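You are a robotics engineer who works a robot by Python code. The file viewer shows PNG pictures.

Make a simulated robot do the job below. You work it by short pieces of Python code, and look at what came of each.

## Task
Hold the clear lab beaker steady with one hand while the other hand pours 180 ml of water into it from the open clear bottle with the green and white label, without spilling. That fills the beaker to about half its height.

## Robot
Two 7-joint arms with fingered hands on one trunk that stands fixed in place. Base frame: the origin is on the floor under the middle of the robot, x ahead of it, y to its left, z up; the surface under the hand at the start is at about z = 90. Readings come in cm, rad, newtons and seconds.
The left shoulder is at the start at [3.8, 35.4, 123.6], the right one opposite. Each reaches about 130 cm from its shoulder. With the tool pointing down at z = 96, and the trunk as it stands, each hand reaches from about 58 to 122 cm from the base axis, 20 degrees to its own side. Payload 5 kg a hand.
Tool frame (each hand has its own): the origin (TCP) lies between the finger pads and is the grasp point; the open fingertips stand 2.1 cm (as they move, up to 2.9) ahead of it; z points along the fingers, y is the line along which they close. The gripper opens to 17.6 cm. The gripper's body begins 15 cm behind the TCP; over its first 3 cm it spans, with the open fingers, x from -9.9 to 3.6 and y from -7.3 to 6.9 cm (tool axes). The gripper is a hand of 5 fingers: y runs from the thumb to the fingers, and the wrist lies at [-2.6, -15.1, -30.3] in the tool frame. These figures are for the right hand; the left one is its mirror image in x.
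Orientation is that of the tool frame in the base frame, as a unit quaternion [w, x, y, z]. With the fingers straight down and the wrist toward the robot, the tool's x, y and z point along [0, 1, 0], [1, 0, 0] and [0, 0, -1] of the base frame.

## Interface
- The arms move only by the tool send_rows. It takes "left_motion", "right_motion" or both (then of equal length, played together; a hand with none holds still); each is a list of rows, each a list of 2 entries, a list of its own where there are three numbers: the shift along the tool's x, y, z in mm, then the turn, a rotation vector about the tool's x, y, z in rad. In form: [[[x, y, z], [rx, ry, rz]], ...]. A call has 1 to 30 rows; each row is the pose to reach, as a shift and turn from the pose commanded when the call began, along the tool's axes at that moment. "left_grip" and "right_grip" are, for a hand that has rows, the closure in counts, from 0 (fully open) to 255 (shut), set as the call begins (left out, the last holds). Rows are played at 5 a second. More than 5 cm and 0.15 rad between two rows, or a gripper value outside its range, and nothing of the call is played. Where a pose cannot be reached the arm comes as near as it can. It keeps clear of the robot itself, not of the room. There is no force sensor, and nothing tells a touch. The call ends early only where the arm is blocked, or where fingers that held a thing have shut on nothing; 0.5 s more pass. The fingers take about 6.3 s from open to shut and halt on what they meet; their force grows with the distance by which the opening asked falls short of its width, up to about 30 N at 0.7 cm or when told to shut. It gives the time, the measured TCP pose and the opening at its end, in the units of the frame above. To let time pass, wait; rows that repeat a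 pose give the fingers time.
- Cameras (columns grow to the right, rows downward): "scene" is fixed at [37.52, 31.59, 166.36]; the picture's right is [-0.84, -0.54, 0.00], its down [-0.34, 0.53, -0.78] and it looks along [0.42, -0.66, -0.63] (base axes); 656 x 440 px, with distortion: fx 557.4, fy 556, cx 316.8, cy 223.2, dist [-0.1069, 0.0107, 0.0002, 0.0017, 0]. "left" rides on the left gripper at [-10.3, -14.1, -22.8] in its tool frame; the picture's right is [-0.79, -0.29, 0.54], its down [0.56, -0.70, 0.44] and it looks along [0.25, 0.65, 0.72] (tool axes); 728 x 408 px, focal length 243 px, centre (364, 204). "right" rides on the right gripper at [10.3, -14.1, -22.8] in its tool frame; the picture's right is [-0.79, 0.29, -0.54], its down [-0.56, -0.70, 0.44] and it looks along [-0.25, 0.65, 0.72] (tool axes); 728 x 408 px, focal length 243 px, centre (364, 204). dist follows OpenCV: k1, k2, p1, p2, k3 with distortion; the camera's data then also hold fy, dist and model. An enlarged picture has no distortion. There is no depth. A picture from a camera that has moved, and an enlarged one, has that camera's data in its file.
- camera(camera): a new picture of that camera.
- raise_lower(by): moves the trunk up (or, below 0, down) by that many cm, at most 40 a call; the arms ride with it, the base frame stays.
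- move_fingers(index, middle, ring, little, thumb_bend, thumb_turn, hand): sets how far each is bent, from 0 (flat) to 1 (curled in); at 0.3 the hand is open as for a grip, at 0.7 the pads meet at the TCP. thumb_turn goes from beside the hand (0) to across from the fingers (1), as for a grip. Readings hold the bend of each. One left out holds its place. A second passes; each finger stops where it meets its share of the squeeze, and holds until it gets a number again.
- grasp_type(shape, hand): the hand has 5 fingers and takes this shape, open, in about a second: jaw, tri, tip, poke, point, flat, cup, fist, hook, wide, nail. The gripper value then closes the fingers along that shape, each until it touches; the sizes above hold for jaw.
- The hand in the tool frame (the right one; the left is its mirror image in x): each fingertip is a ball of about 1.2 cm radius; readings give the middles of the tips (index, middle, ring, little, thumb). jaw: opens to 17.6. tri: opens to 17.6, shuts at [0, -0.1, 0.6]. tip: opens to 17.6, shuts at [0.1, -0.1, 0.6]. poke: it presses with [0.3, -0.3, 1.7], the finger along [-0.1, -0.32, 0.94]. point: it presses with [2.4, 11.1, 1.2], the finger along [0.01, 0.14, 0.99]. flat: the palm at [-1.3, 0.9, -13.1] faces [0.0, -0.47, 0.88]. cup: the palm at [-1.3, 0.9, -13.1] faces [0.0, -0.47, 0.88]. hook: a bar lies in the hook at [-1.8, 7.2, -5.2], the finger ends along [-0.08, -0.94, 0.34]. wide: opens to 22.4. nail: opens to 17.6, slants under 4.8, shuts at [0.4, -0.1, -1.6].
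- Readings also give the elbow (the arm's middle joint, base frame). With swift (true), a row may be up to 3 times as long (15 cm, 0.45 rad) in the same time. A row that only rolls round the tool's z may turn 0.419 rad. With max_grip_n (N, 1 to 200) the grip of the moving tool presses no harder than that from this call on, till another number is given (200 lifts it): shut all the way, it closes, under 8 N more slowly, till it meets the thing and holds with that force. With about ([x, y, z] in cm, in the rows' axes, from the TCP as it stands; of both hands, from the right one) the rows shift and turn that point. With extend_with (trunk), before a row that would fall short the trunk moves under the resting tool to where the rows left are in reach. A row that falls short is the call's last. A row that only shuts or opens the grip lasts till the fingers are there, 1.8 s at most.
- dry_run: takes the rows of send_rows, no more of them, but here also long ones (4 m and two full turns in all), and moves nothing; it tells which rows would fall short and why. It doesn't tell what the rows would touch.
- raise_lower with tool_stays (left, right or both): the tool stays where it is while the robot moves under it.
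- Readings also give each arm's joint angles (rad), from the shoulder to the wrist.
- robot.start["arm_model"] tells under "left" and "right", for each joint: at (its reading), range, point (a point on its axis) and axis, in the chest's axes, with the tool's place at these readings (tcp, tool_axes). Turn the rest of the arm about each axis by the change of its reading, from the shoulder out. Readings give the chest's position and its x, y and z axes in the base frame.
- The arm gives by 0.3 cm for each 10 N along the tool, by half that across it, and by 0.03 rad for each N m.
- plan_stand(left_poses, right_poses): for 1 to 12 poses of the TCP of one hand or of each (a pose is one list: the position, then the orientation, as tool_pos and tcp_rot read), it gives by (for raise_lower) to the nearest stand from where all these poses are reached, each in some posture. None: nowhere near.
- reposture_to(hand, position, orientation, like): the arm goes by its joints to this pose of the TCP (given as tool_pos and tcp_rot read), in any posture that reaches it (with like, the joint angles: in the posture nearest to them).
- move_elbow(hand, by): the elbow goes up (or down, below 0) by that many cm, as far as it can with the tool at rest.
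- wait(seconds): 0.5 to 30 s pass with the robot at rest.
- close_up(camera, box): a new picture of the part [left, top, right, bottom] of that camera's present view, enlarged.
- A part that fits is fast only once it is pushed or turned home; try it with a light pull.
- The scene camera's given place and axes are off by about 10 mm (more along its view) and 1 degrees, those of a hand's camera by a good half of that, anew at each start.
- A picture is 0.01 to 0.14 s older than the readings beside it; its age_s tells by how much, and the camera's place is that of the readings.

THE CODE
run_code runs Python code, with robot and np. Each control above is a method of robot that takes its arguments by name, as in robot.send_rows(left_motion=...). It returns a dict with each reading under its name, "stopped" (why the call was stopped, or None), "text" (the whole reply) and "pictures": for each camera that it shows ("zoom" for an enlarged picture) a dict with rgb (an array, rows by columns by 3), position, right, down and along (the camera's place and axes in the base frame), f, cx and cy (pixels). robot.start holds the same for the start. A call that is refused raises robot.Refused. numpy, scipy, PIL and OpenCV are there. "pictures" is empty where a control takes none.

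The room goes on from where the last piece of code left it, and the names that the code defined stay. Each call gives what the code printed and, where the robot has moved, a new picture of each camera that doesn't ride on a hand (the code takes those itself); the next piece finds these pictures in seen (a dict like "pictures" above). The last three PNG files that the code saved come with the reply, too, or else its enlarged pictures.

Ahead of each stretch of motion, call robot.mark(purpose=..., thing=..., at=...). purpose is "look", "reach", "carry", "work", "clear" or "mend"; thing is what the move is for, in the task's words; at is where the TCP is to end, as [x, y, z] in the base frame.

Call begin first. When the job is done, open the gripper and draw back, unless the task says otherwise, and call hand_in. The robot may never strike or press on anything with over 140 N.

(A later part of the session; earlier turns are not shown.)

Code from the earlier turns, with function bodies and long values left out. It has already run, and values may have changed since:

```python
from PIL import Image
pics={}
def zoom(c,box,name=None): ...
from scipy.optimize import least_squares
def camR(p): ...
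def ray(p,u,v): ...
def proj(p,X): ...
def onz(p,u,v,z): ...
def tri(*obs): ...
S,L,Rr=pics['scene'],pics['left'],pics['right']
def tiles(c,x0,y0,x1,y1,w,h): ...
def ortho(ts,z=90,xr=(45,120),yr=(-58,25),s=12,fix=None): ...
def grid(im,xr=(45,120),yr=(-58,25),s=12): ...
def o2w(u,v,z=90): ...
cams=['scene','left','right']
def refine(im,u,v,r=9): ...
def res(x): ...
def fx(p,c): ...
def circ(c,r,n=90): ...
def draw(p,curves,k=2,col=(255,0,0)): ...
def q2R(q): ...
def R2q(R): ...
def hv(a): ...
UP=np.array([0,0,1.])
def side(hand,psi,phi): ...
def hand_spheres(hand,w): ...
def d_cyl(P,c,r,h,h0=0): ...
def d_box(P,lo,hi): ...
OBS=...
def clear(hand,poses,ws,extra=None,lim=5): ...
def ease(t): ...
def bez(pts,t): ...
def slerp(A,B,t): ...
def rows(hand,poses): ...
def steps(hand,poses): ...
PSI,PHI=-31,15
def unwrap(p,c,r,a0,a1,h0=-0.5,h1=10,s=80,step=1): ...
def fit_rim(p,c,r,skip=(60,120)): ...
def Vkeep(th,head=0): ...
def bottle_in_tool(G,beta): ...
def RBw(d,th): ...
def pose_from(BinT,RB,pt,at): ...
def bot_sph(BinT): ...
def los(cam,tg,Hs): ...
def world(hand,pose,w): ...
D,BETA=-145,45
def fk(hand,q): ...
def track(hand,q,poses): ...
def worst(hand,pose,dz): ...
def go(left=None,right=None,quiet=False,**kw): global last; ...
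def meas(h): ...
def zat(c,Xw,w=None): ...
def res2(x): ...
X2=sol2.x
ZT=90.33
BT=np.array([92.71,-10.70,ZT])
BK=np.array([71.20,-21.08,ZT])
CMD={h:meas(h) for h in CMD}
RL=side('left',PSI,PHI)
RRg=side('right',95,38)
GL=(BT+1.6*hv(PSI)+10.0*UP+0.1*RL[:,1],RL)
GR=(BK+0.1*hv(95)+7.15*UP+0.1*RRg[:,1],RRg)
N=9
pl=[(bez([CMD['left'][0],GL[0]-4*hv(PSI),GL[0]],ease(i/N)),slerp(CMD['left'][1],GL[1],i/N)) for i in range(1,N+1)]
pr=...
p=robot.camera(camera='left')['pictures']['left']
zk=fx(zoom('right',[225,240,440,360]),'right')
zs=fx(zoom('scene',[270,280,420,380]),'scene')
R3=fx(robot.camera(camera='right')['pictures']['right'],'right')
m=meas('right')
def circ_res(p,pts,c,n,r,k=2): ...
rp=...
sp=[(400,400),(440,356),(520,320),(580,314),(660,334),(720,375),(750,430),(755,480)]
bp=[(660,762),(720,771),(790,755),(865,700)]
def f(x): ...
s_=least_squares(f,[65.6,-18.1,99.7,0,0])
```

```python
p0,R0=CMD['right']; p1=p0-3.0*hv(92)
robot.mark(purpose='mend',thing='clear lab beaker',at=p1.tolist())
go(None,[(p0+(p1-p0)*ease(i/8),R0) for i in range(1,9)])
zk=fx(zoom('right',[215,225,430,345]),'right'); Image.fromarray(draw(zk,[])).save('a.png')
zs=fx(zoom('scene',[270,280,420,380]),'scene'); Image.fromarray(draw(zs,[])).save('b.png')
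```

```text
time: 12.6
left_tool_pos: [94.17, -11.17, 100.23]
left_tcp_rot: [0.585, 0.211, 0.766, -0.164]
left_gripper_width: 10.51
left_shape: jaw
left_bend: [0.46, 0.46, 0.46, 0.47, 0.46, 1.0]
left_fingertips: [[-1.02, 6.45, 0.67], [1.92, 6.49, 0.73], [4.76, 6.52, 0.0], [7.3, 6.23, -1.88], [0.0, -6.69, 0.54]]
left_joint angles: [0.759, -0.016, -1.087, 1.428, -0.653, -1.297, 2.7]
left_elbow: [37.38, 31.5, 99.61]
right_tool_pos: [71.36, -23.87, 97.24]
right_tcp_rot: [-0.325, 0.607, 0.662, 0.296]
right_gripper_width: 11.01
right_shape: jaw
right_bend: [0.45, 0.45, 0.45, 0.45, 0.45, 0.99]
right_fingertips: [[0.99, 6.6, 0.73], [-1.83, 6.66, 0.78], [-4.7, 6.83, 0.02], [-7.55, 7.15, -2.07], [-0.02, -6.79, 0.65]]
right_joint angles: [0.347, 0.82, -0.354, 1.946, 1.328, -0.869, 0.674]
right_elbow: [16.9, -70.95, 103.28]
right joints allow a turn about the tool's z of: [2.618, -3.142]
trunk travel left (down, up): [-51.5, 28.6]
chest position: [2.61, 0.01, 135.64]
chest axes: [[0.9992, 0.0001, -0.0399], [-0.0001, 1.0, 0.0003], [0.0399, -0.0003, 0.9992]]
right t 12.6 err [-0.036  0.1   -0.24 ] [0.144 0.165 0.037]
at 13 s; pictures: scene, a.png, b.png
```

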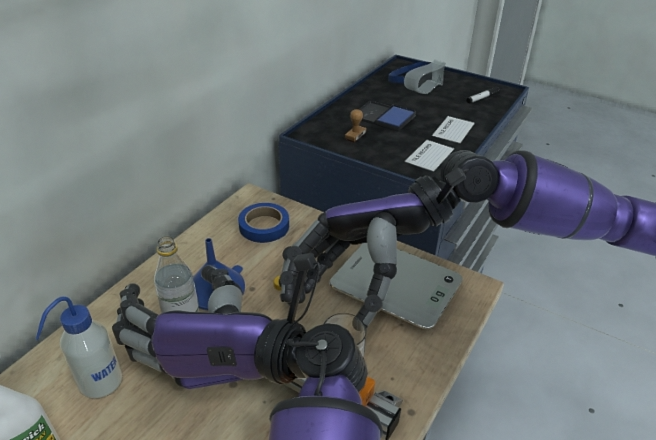

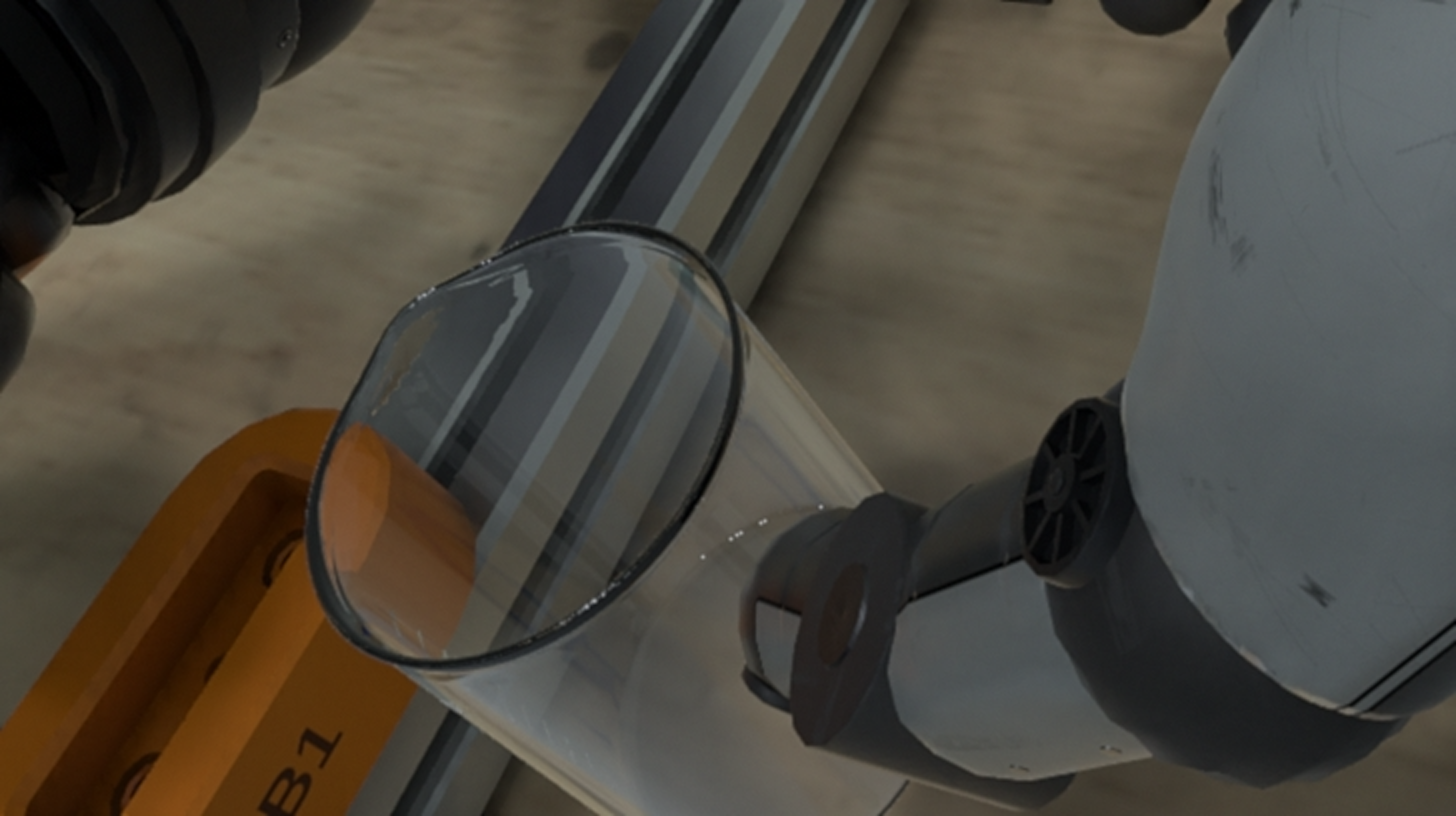

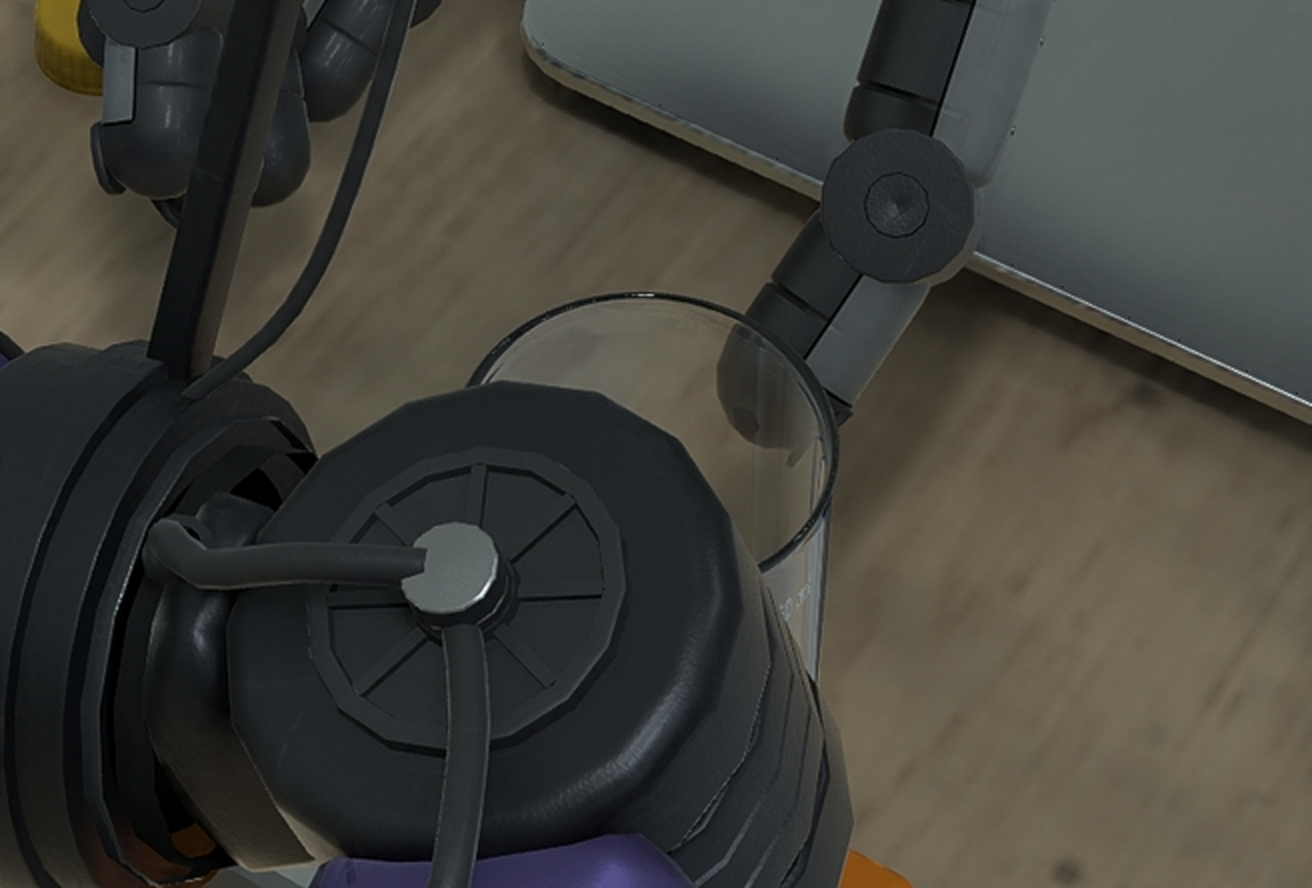

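```python
rp=[(312,530),(325,600),(370,650),(440,665),(520,645),(620,585),(700,490),(738,380),(722,285),(660,234),(325,452)]
sp=[(472,385),(520,332),(590,300),(650,295),(730,311),(800,362),(832,430),(828,495),(790,548)]
bp=[]
s_=least_squares(f,[65,-19,99.7,0,0]); print(s_.x,np.abs(s_.fun).max())
s_=least_squares(lambda x:f(np.r_[x,0,0]),[65,-19,99.7]); print(s_.x,np.abs(s_.fun).max())
BK0=BK.copy(); BK=np.r_[s_.x[:2],ZT]
zk2=fx(zoom('right',[215,245,430,365]),'right')
Image.fromarray(draw(zk2,[circ(BK+9.41*UP,3.42,60),circ(BK+.1*UP,3.35,60)])).save('a.png')
CMD['right']=meas('right')
GR=(BK-0.1*hv(92)+7.25*UP+0.1*hv(2),side('right',92,38))
N=10; p0,R0=CMD['right']
pr=[(bez([p0,p0+[-4,-.6,0],GR[0]-5*hv(92),GR[0]],ease(i/N)),slerp(R0,GR[1],i/N)) for i in range(1,N+1)]
print(clear('right',pr,[11]*N),steps('right',pr))
def hh_(pl_,pr_,wl=10.5,wr=11):
    A=world('left',pl_,wl);B=world('right',pr_,wr); return (np.linalg.norm(A[:,None,:3]-B[None,:,:3],axis=2)-A[:,None,3]-B[None,:,3]).min()
print(hh_(meas('left'),GR))
print(robot.dry_run(right_motion=rows('right',pr))['text'])
print(np.array(last['right_fingertips'])@GR[1].T+GR[0])
```

```text
[ 65.052 -19.488  99.681  -0.007   0.014] 0.06018572356981711
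[ 65.055 -19.503  99.701] 0.07817865611494801
{'table': (1.1, 0), 'brk': (4.3, 0), 'scale': (0.7, 2), 'cap': (3.5, 0), 'beaker': (-0.5, 0), 'rail': (3.1, 9), 'carr': (1.7, 9)} (np.float64(1.198407303885985), 0.005315011662817963)
6.684079503960286
every row is in reach
right fingertips at the last pose, as now bent (base frame): [[71.7, -18.2, 98.0], [71.9, -20.0, 95.7], [72.1, -22.3, 93.8], [72.5, -25.6, 93.0], [58.4, -19.4, 97.2]]
[[ 71.713 -18.185  97.911]
 [ 71.832 -19.879  95.658]
 [ 72.085 -22.237  93.864]
 [ 72.523 -25.626  92.905]
 [ 58.355 -19.337  97.164]]
at 13 s; pictures: scene, a.png
```

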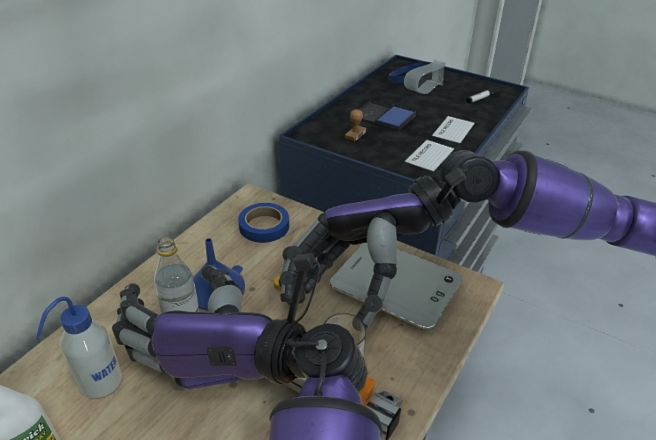

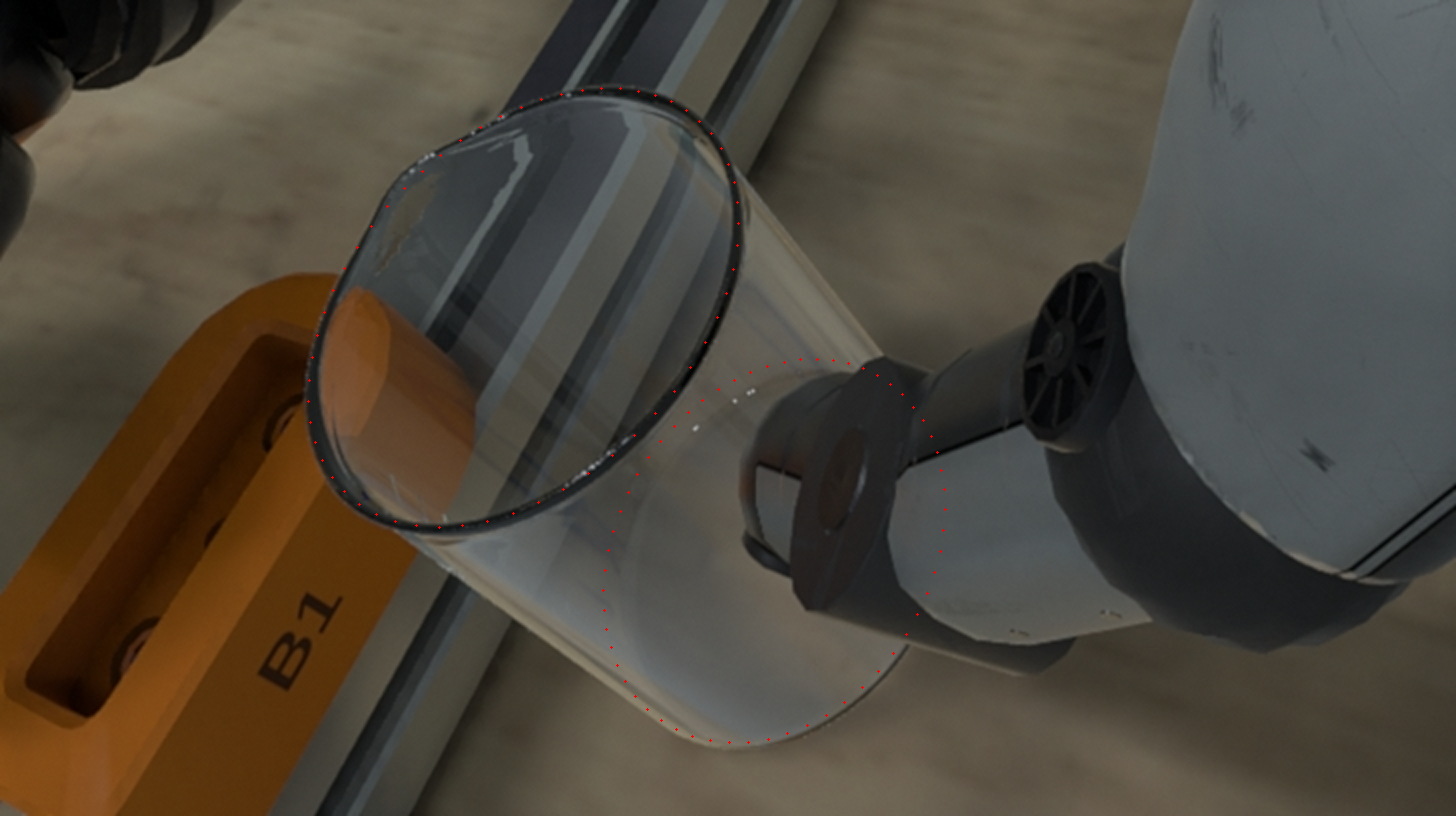

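```python
N=12
pr=[(bez([p0,p0+[-0.3,-3.2,2.0],GR[0]-8*hv(92)+[-1,0,1.8],GR[0]],ease(i/N)),slerp(R0,GR[1],i/N)) for i in range(1,N+1)]
cs=[clear('right',[q],[11]) for q in pr]
print([(c.get('beaker',[9])[0],c.get('scale',[9])[0]) for c in cs],steps('right',pr))
if min(c['beaker'][0] for c in cs[3:])>0.7:
    robot.mark(purpose='mend',thing='clear lab beaker',at=GR[0].tolist())
    go(None,pr)
    zk=fx(zoom('right',[245,185,475,315]),'right'); Image.fromarray(draw(zk,[circ(BK+9.41*UP,3.42,60),circ(BK+.1*UP,3.35,60)])).save('a.png')
    zl=fx(zoom('left',[280,170,510,300]),'left'); Image.fromarray(draw(zl,[circ(BT+21.1*UP,1.25,40),circ(BT+13.8*UP,3.0,60),circ(BT+10.8*UP,3.25,60)])).save('b.png')
```

```text
[(-0.5, 1.6), (0.0, 1.4), (0.7, 1.1), (1.3, 0.7), (2.0, 0.7), (2.4, 0.9), (2.6, 1.2), (2.5, 1.7), (2.2, 2.2), (2.0, 2.5), (1.9, 2.8), (1.8, 2.9)] (np.float64(1.5814598083811007), 0.004429176385681639)
time: 15.2
left_tool_pos: [94.15, -11.17, 100.25]
left_tcp_rot: [0.586, 0.212, 0.765, -0.163]
left_gripper_width: 10.51
left_shape: jaw
left_bend: [0.46, 0.46, 0.46, 0.47, 0.46, 1.0]
left_fingertips: [[-1.02, 6.45, 0.67], [1.92, 6.49, 0.73], [4.76, 6.52, 0.0], [7.3, 6.23, -1.88], [0.0, -6.69, 0.54]]
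left_joint angles: [0.759, -0.016, -1.087, 1.428, -0.653, -1.297, 2.7]
left_elbow: [37.38, 31.5, 99.61]
right_tool_pos: [65.02, -19.76, 97.6]
right_tcp_rot: [-0.315, 0.627, 0.645, 0.302]
right_gripper_width: 11.03
right_shape: jaw
right_bend: [0.45, 0.45, 0.45, 0.45, 0.44, 0.99]
right_fingertips: [[0.99, 6.6, 0.73], [-1.83, 6.66, 0.78], [-4.7, 6.83, 0.02], [-7.55, 7.15, -2.07], [-0.02, -6.79, 0.65]]
right_joint angles: [0.229, 0.822, -0.34, 2.157, 1.084, -0.857, 0.93]
right_elbow: [13.0, -71.27, 101.99]
right joints allow a turn about the tool's z of: [2.269, -3.491]
trunk travel left (down, up): [-51.5, 28.6]
chest position: [2.58, 0.02, 135.64]
chest axes: [[0.9992, 0.0001, -0.0397], [-0.0001, 1.0, 0.0002], [0.0397, -0.0002, 0.9992]]
right t 15.2 err [-0.139 -0.16   0.02 ] [-0.253  0.303 -0.227]
at 15 s; pictures: scene, a.png, b.png
```

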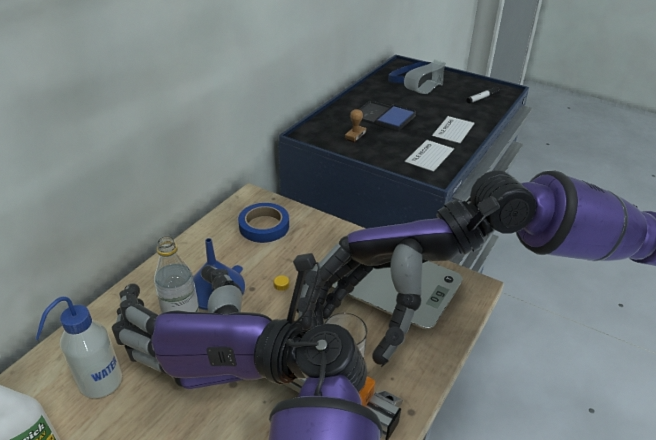

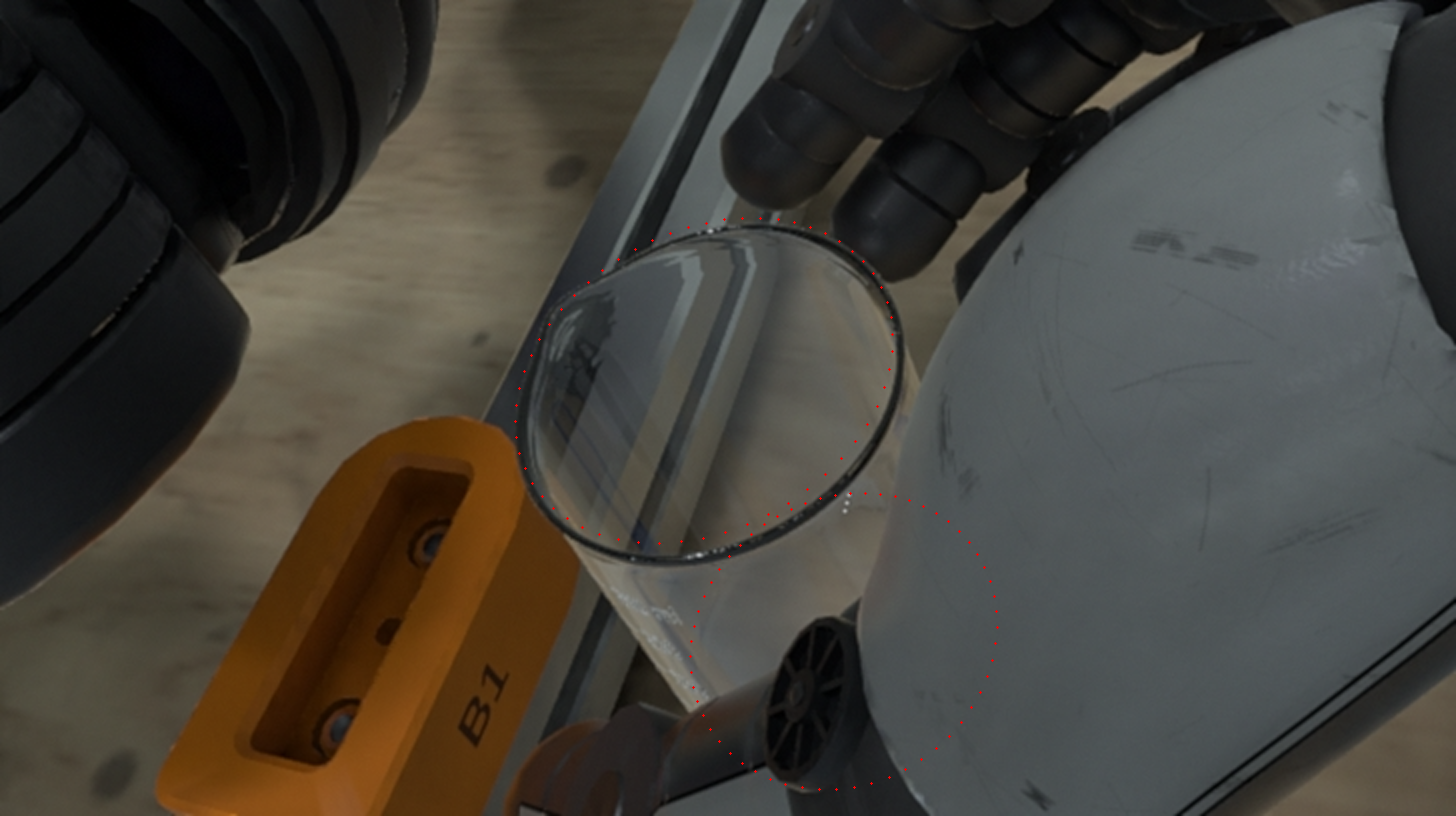

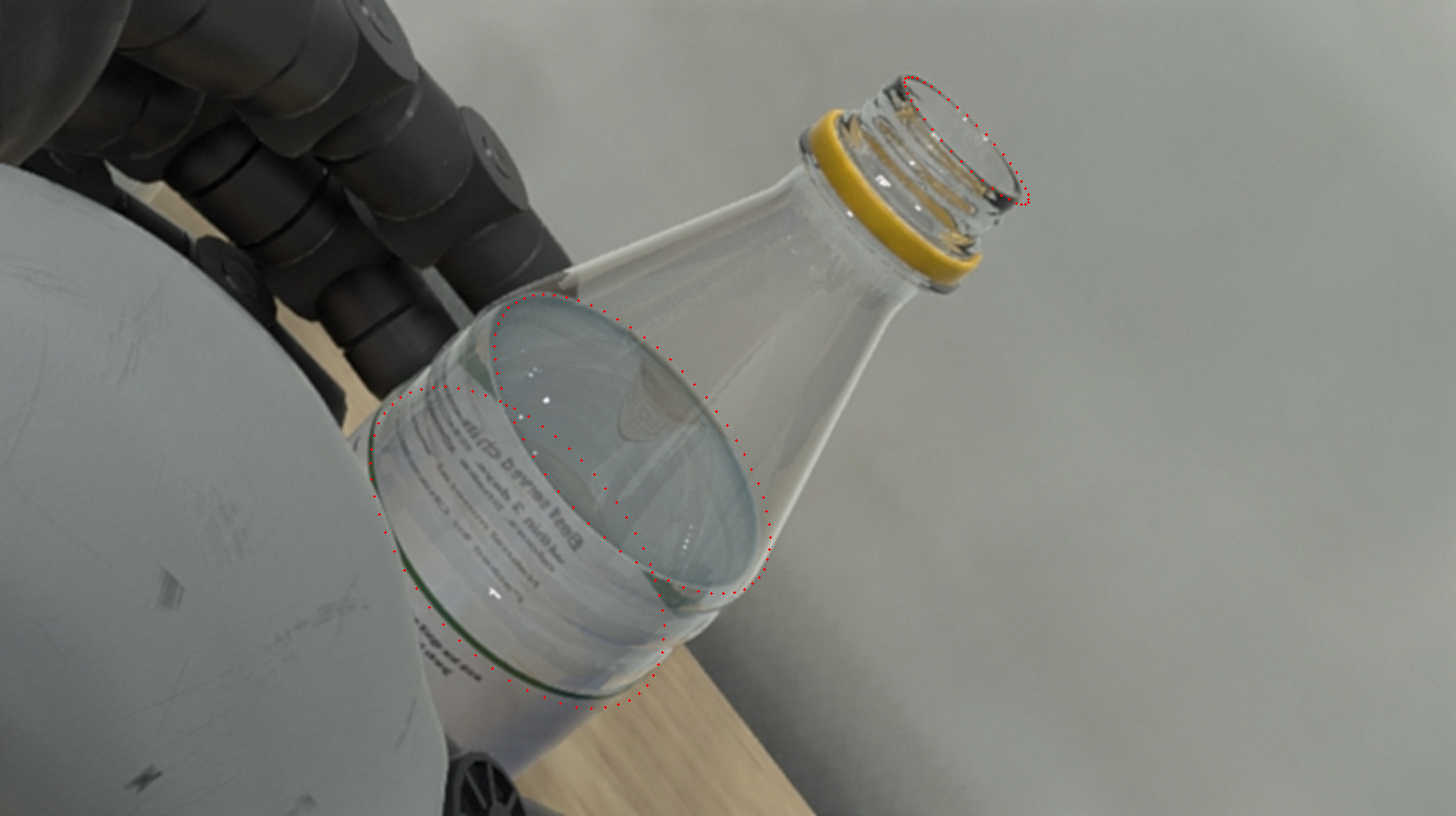

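```python
print(fit_rim(zk,BK+[-.2,-.2,9.41],3.4,skip=(50,120)))
CMD={h:meas(h) for h in CMD}
robot.mark(purpose='reach',thing='open clear bottle (left hand) and clear lab beaker (right hand)',at=GL[0].tolist())
ql=(CMD['left'][0]-0.2*CMD['left'][1][:,1],CMD['left'][1])
go([ql]*8,[CMD['right']]*8,left_grip=255,right_grip=255,max_grip_n=15)
zk=fx(zoom('right',[245,185,475,315]),'right'); Image.fromarray(draw(zk,[circ(BK+9.41*UP,3.42,60),circ(BK+.1*UP,3.35,60)])).save('a.png')
zl=fx(zoom('left',[280,170,510,300]),'left'); Image.fromarray(draw(zl,[circ(BT+21.1*UP,1.25,40),circ(BT+13.8*UP,3.0,60),circ(BT+10.8*UP,3.25,60)])).save('b.png')
zoom('scene',[100,220,430,440],'c');
```

```text
[ 64.808 -19.724   3.444]
time: 18.0
left_tool_pos: [93.99, -11.53, 100.3]
left_tcp_rot: [0.584, 0.211, 0.766, -0.164]
left_gripper_width: 4.72
left_shape: jaw
left_bend: [0.63, 0.6, 0.58, 0.44, 0.59, 1.0]
left_fingertips: [[-1.03, 2.81, 0.64], [1.91, 3.62, 0.64], [4.8, 4.02, -0.06], [7.5, 7.26, -2.09], [-0.15, -3.78, 0.47]]
left_joint angles: [0.759, -0.021, -1.087, 1.424, -0.654, -1.299, 2.7]
left_elbow: [37.25, 31.14, 99.86]
right_tool_pos: [65.09, -19.64, 97.68]
right_tcp_rot: [-0.316, 0.627, 0.645, 0.302]
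right_gripper_width: 5.81
right_shape: jaw
right_bend: [0.57, 0.57, 0.6, 0.6, 0.55, 1.0]
right_fingertips: [[1.1, 4.09, 0.68], [-1.89, 4.24, 0.67], [-4.82, 3.41, 0.02], [-7.54, 3.91, -2.12], [0.03, -4.73, 0.56]]
right_joint angles: [0.23, 0.822, -0.34, 2.155, 1.087, -0.857, 0.927]
right_elbow: [13.0, -71.27, 101.99]
left joints allow a turn about the tool's z of: [4.014, -1.222]
right joints allow a turn about the tool's z of: [2.269, -3.491]
trunk travel left (down, up): [-51.5, 28.6]
chest position: [2.62, 0.03, 135.64]
chest axes: [[0.9992, 0.0001, -0.04], [-0.0001, 1.0, 0.0001], [0.04, -0.0001, 0.9992]]
left t 18.0 err [-0.057 -0.189  0.05 ] [-0.088  0.286  0.007]
right t 18.0 err [0.07 0.12 0.08] [0.072 0.074 0.035]
at 18 s; pictures: scene, a.png, b.png, c.png
```

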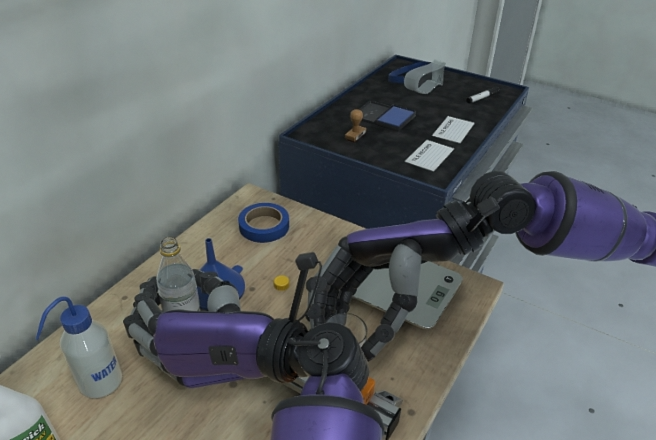

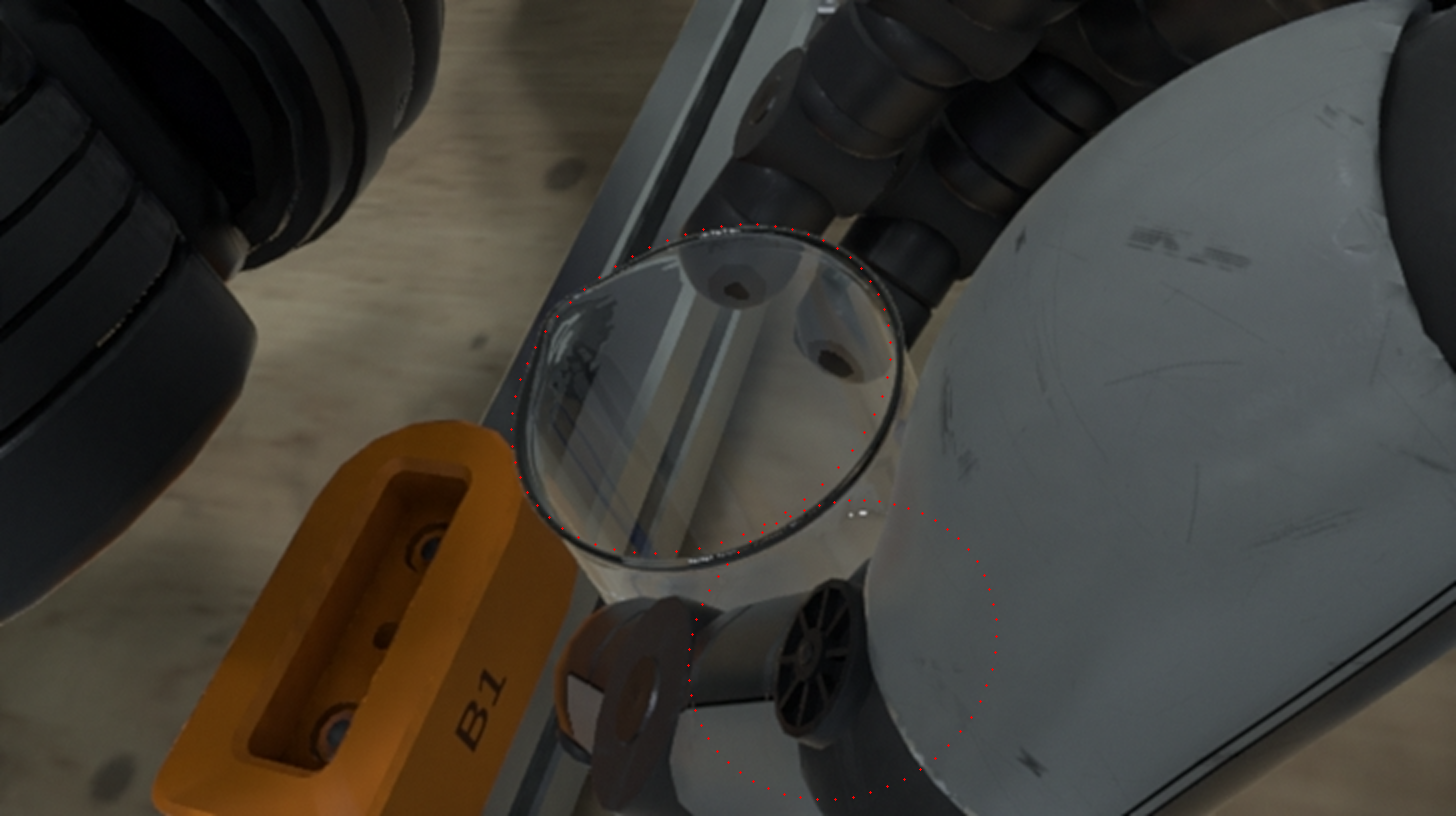

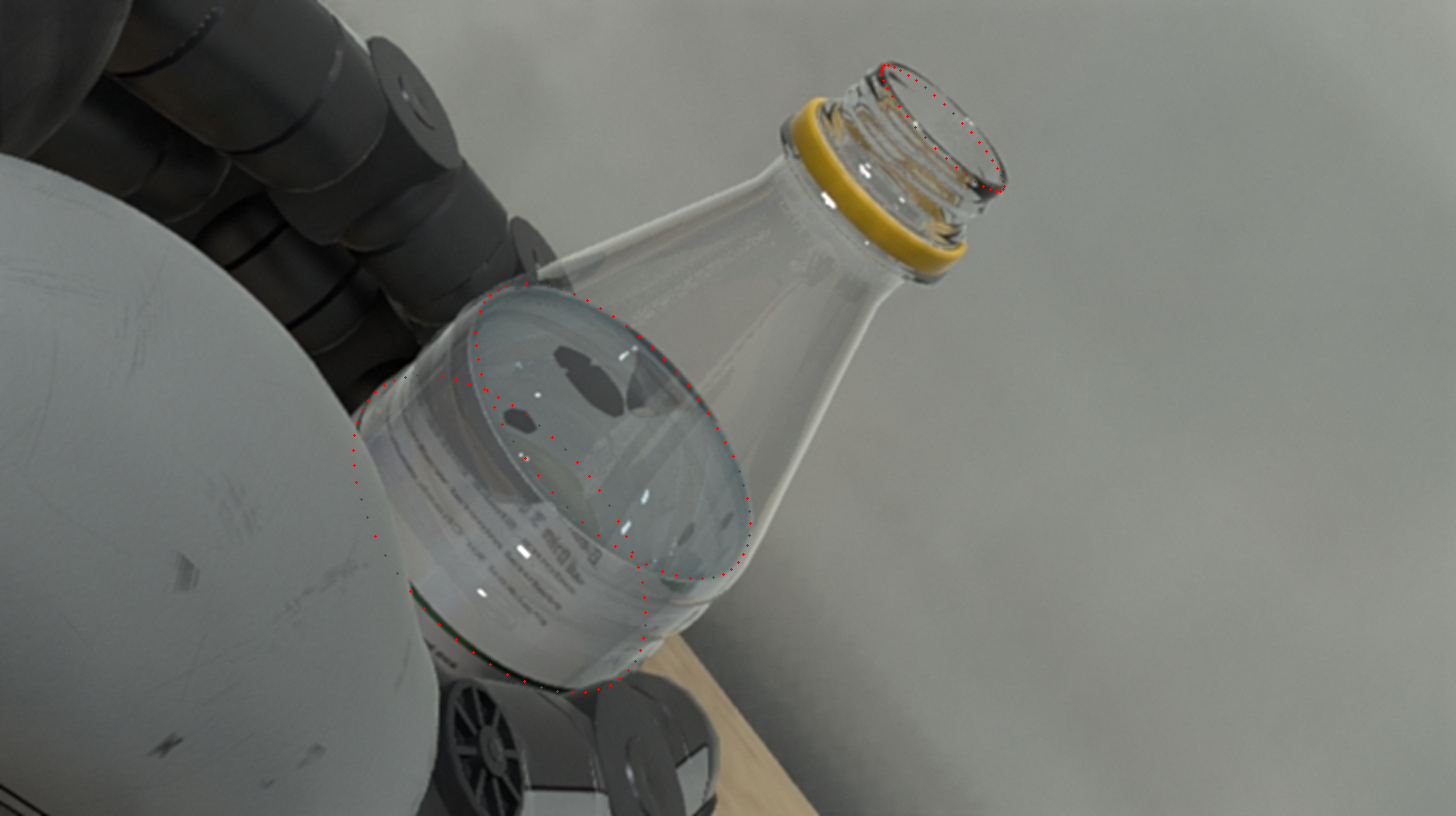

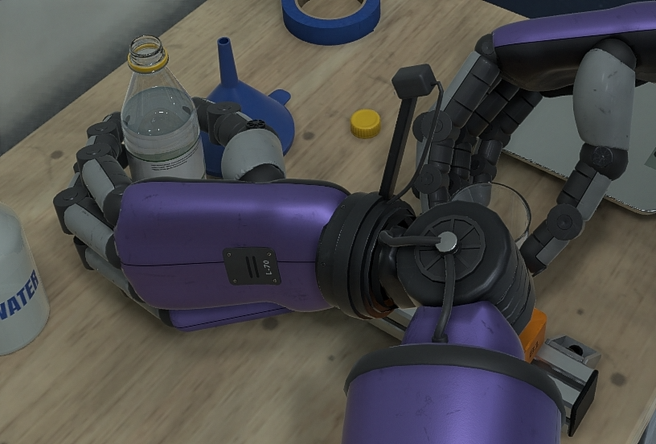

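```python
c=fit_rim(zk,BK+[-.2,-.2,9.41],3.4,skip=(50,120)); print(c); BK=np.r_[c[:2],ZT]
CMD={h:meas(h) for h in CMD}; GLm=CMD['left']
Bi=bottle_in_tool(GLm,BETA); GC=np.array([0,0,10.])
tgt=np.array([68.3,-21.0,ZT]); dv=tgt-BK
N=11
pl=[pose_from(Bi,RBw(PSI-BETA-10*ease((i-4)/(N-4)),0),GC,bez([BT+GC,BT+GC+5*UP,BT+GC+[-3,-.6,6.2]],ease(i/N))) for i in range(1,N+1)]
p0,R0=CMD['right']
pr=[(bez([p0,p0+.7*UP,p0+dv+.7*UP,p0+dv-.08*UP],ease(i/N)),R0) for i in range(1,N+1)]
ob=OBS.pop('bottle')
print([clear('left',[q],[6],bot_sph(Bi),3) for q in pl[::2]],min(hh_(a,b,6,6.5) for a,b in zip(pl,pr)))
robot.mark(purpose='carry',thing='open clear bottle (lift) and clear lab beaker (off the rail)',at=pl[-1][0].tolist())
go(pl,pr); BK=tgt
def bot_now(): 
    p,R=meas('left'); return p+R@Bi[0],R@Bi[1]
def bot_curves():
    p,R=bot_now(); return [circ(h*UP,r_,50)@R.T+p for h,r_ in ((21.1,1.25),(10.8,3.22),(6.1,3.22),(0.6,3.1))]
zk=fx(zoom('right',[245,185,475,315]),'right'); c=fit_rim(zk,BK+9.41*UP,3.4,skip=(50,120)); print(c)
zl=fx(zoom('left',[280,170,510,300]),'left'); Image.fromarray(draw(zl,bot_curves())).save('a.png')
zr=fx(zat('right',bot_now()[0]+11*UP,290),'right'); Image.fromarray(draw(zr,bot_curves())).save('b.png')
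zs=fx(zat('scene',bot_now()[0]+13*UP,190),'scene'); Image.fromarray(draw(zs,bot_curves())).save('c.png')
```

```text
[ 65.025 -19.726   3.547]
[{'table': (0.1, 0), 'wash': (2.0, 0), 'funnel': (2.4, 0)}, {'table': (1.6, 0), 'wash': (2.1, 0), 'funnel': (2.5, 0)}, {'wash': (2.4, 0)}, {'rail': (2.9, 0), 'wash': (2.8, 0)}, {'rail': (2.6, 0)}, {'rail': (2.5, 0)}] 6.206613069685208
time: 19.5
left_tool_pos: [93.22, -11.65, 104.01]
left_tcp_rot: [0.583, 0.215, 0.765, -0.17]
left_gripper_width: 2.85
left_shape: jaw
left_bend: [0.67, 0.64, 0.62, 0.47, 0.61, 1.0]
left_fingertips: [[-1.12, 1.78, 0.83], [1.97, 2.62, 0.77], [4.77, 3.1, 0.0], [7.54, 6.8, -2.14], [0.01, -3.29, 0.55]]
left_joint angles: [0.775, -0.014, -1.068, 1.499, -0.613, -1.335, 2.634]
left_elbow: [37.87, 31.43, 99.97]
right_tool_pos: [66.66, -20.19, 98.11]
right_tcp_rot: [-0.317, 0.625, 0.646, 0.302]
right_gripper_width: 5.84
right_shape: jaw
right_bend: [0.57, 0.57, 0.6, 0.6, 0.55, 1.0]
right_fingertips: [[1.1, 4.09, 0.68], [-1.89, 4.24, 0.67], [-4.82, 3.41, 0.02], [-7.54, 3.91, -2.12], [0.03, -4.73, 0.56]]
right_joint angles: [0.264, 0.82, -0.347, 2.122, 1.121, -0.864, 0.902]
right_elbow: [14.35, -70.85, 102.49]
left joints allow a turn about the tool's z of: [4.014, -1.047]
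right joints allow a turn about the tool's z of: [2.269, -3.491]
trunk travel left (down, up): [-51.5, 28.6]
chest position: [2.62, 0.02, 135.68]
chest axes: [[0.9992, 0.0, -0.0399], [0.0, 1.0, 0.0002], [0.0399, -0.0002, 0.9992]]
stopped in row 6 (left hand): the held thing left the tool; the commanded pose is now the measured one
left t 19.5 err [ 2.394  0.69  -2.49 ] [-0.245  0.113  9.204]
right t 19.5 err [-1.705  0.724  0.51 ] [ 0.11  -0.032  0.254]
[ 68.266 -20.806   3.361]
at 21 s; pictures: scene, a.png, b.png, c.png
```

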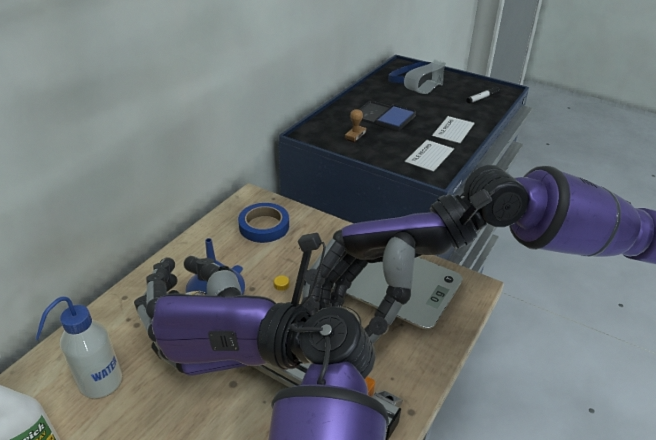

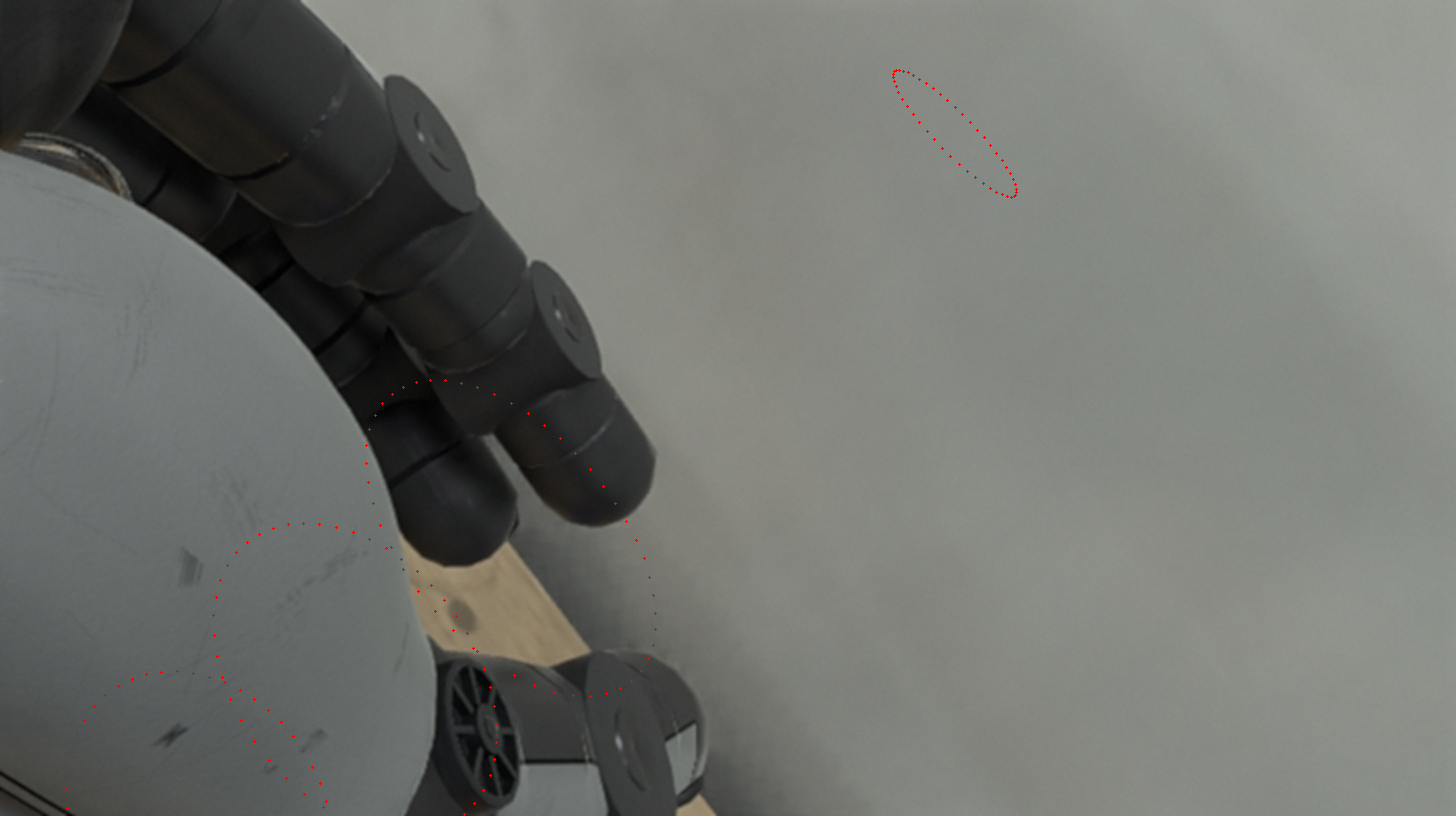

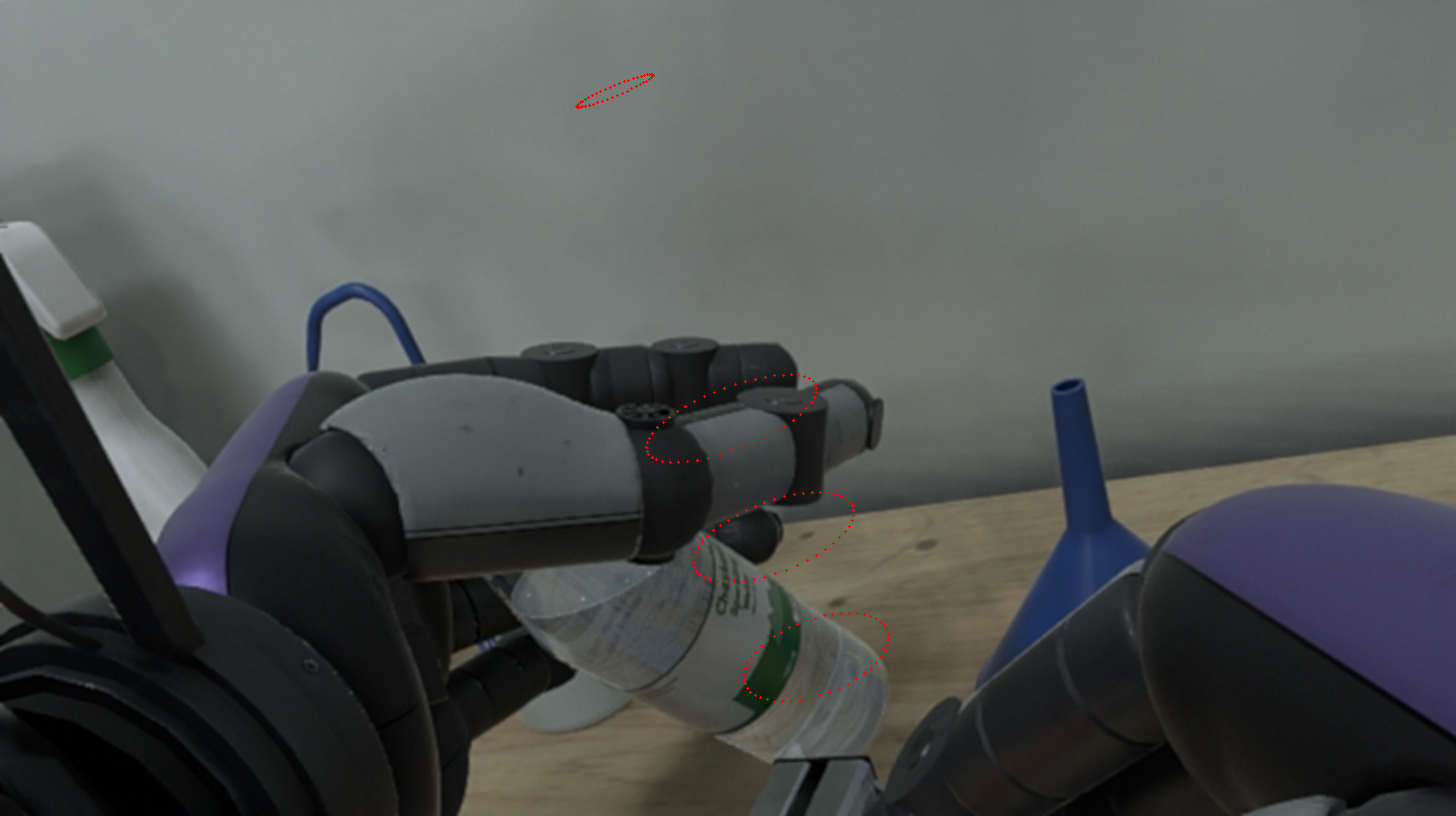

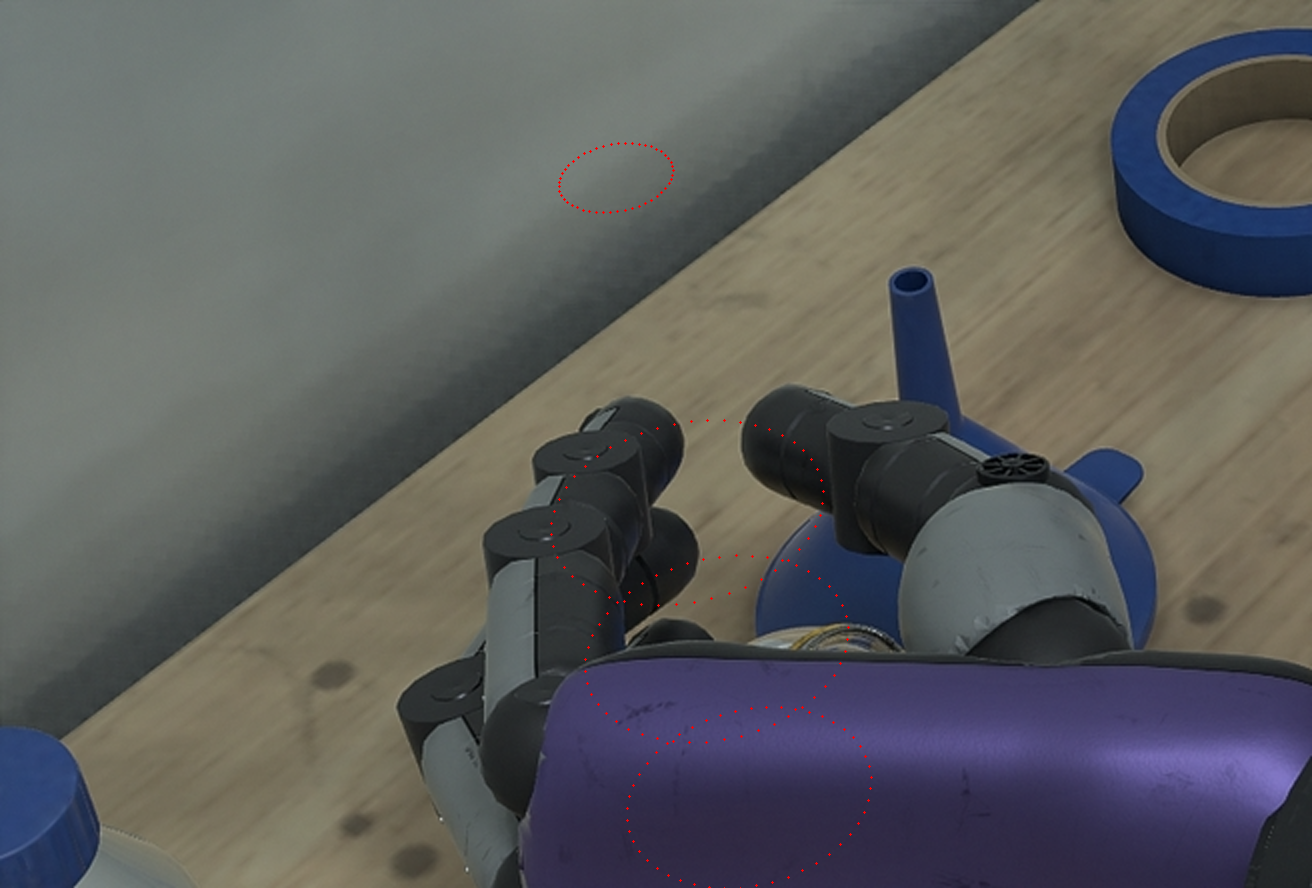

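```python
def bright(im,g=.7): return (255*(im/255.)**g).astype(np.uint8)
r=robot.camera(camera='right'); print(r['text'])
Image.fromarray(bright(draw(r['pictures']['right'],[]))).save('a.png')
u,v=proj(fx(r['pictures']['right'],'right'),[89,-9,97])[0]; print(u,v)
zr=fx(zat('right',np.array([89,-9,98]),122),'right'); Image.fromarray(bright(draw(zr,[]))).save('b.png')
p=robot.camera(camera='left')['pictures']['left'];Image.fromarray(bright(draw(p,[]))).save('c.png')
```

```text
taken
349.4949259250234 155.4495105300248
at 21 s; pictures: a.png, b.png, c.png
```

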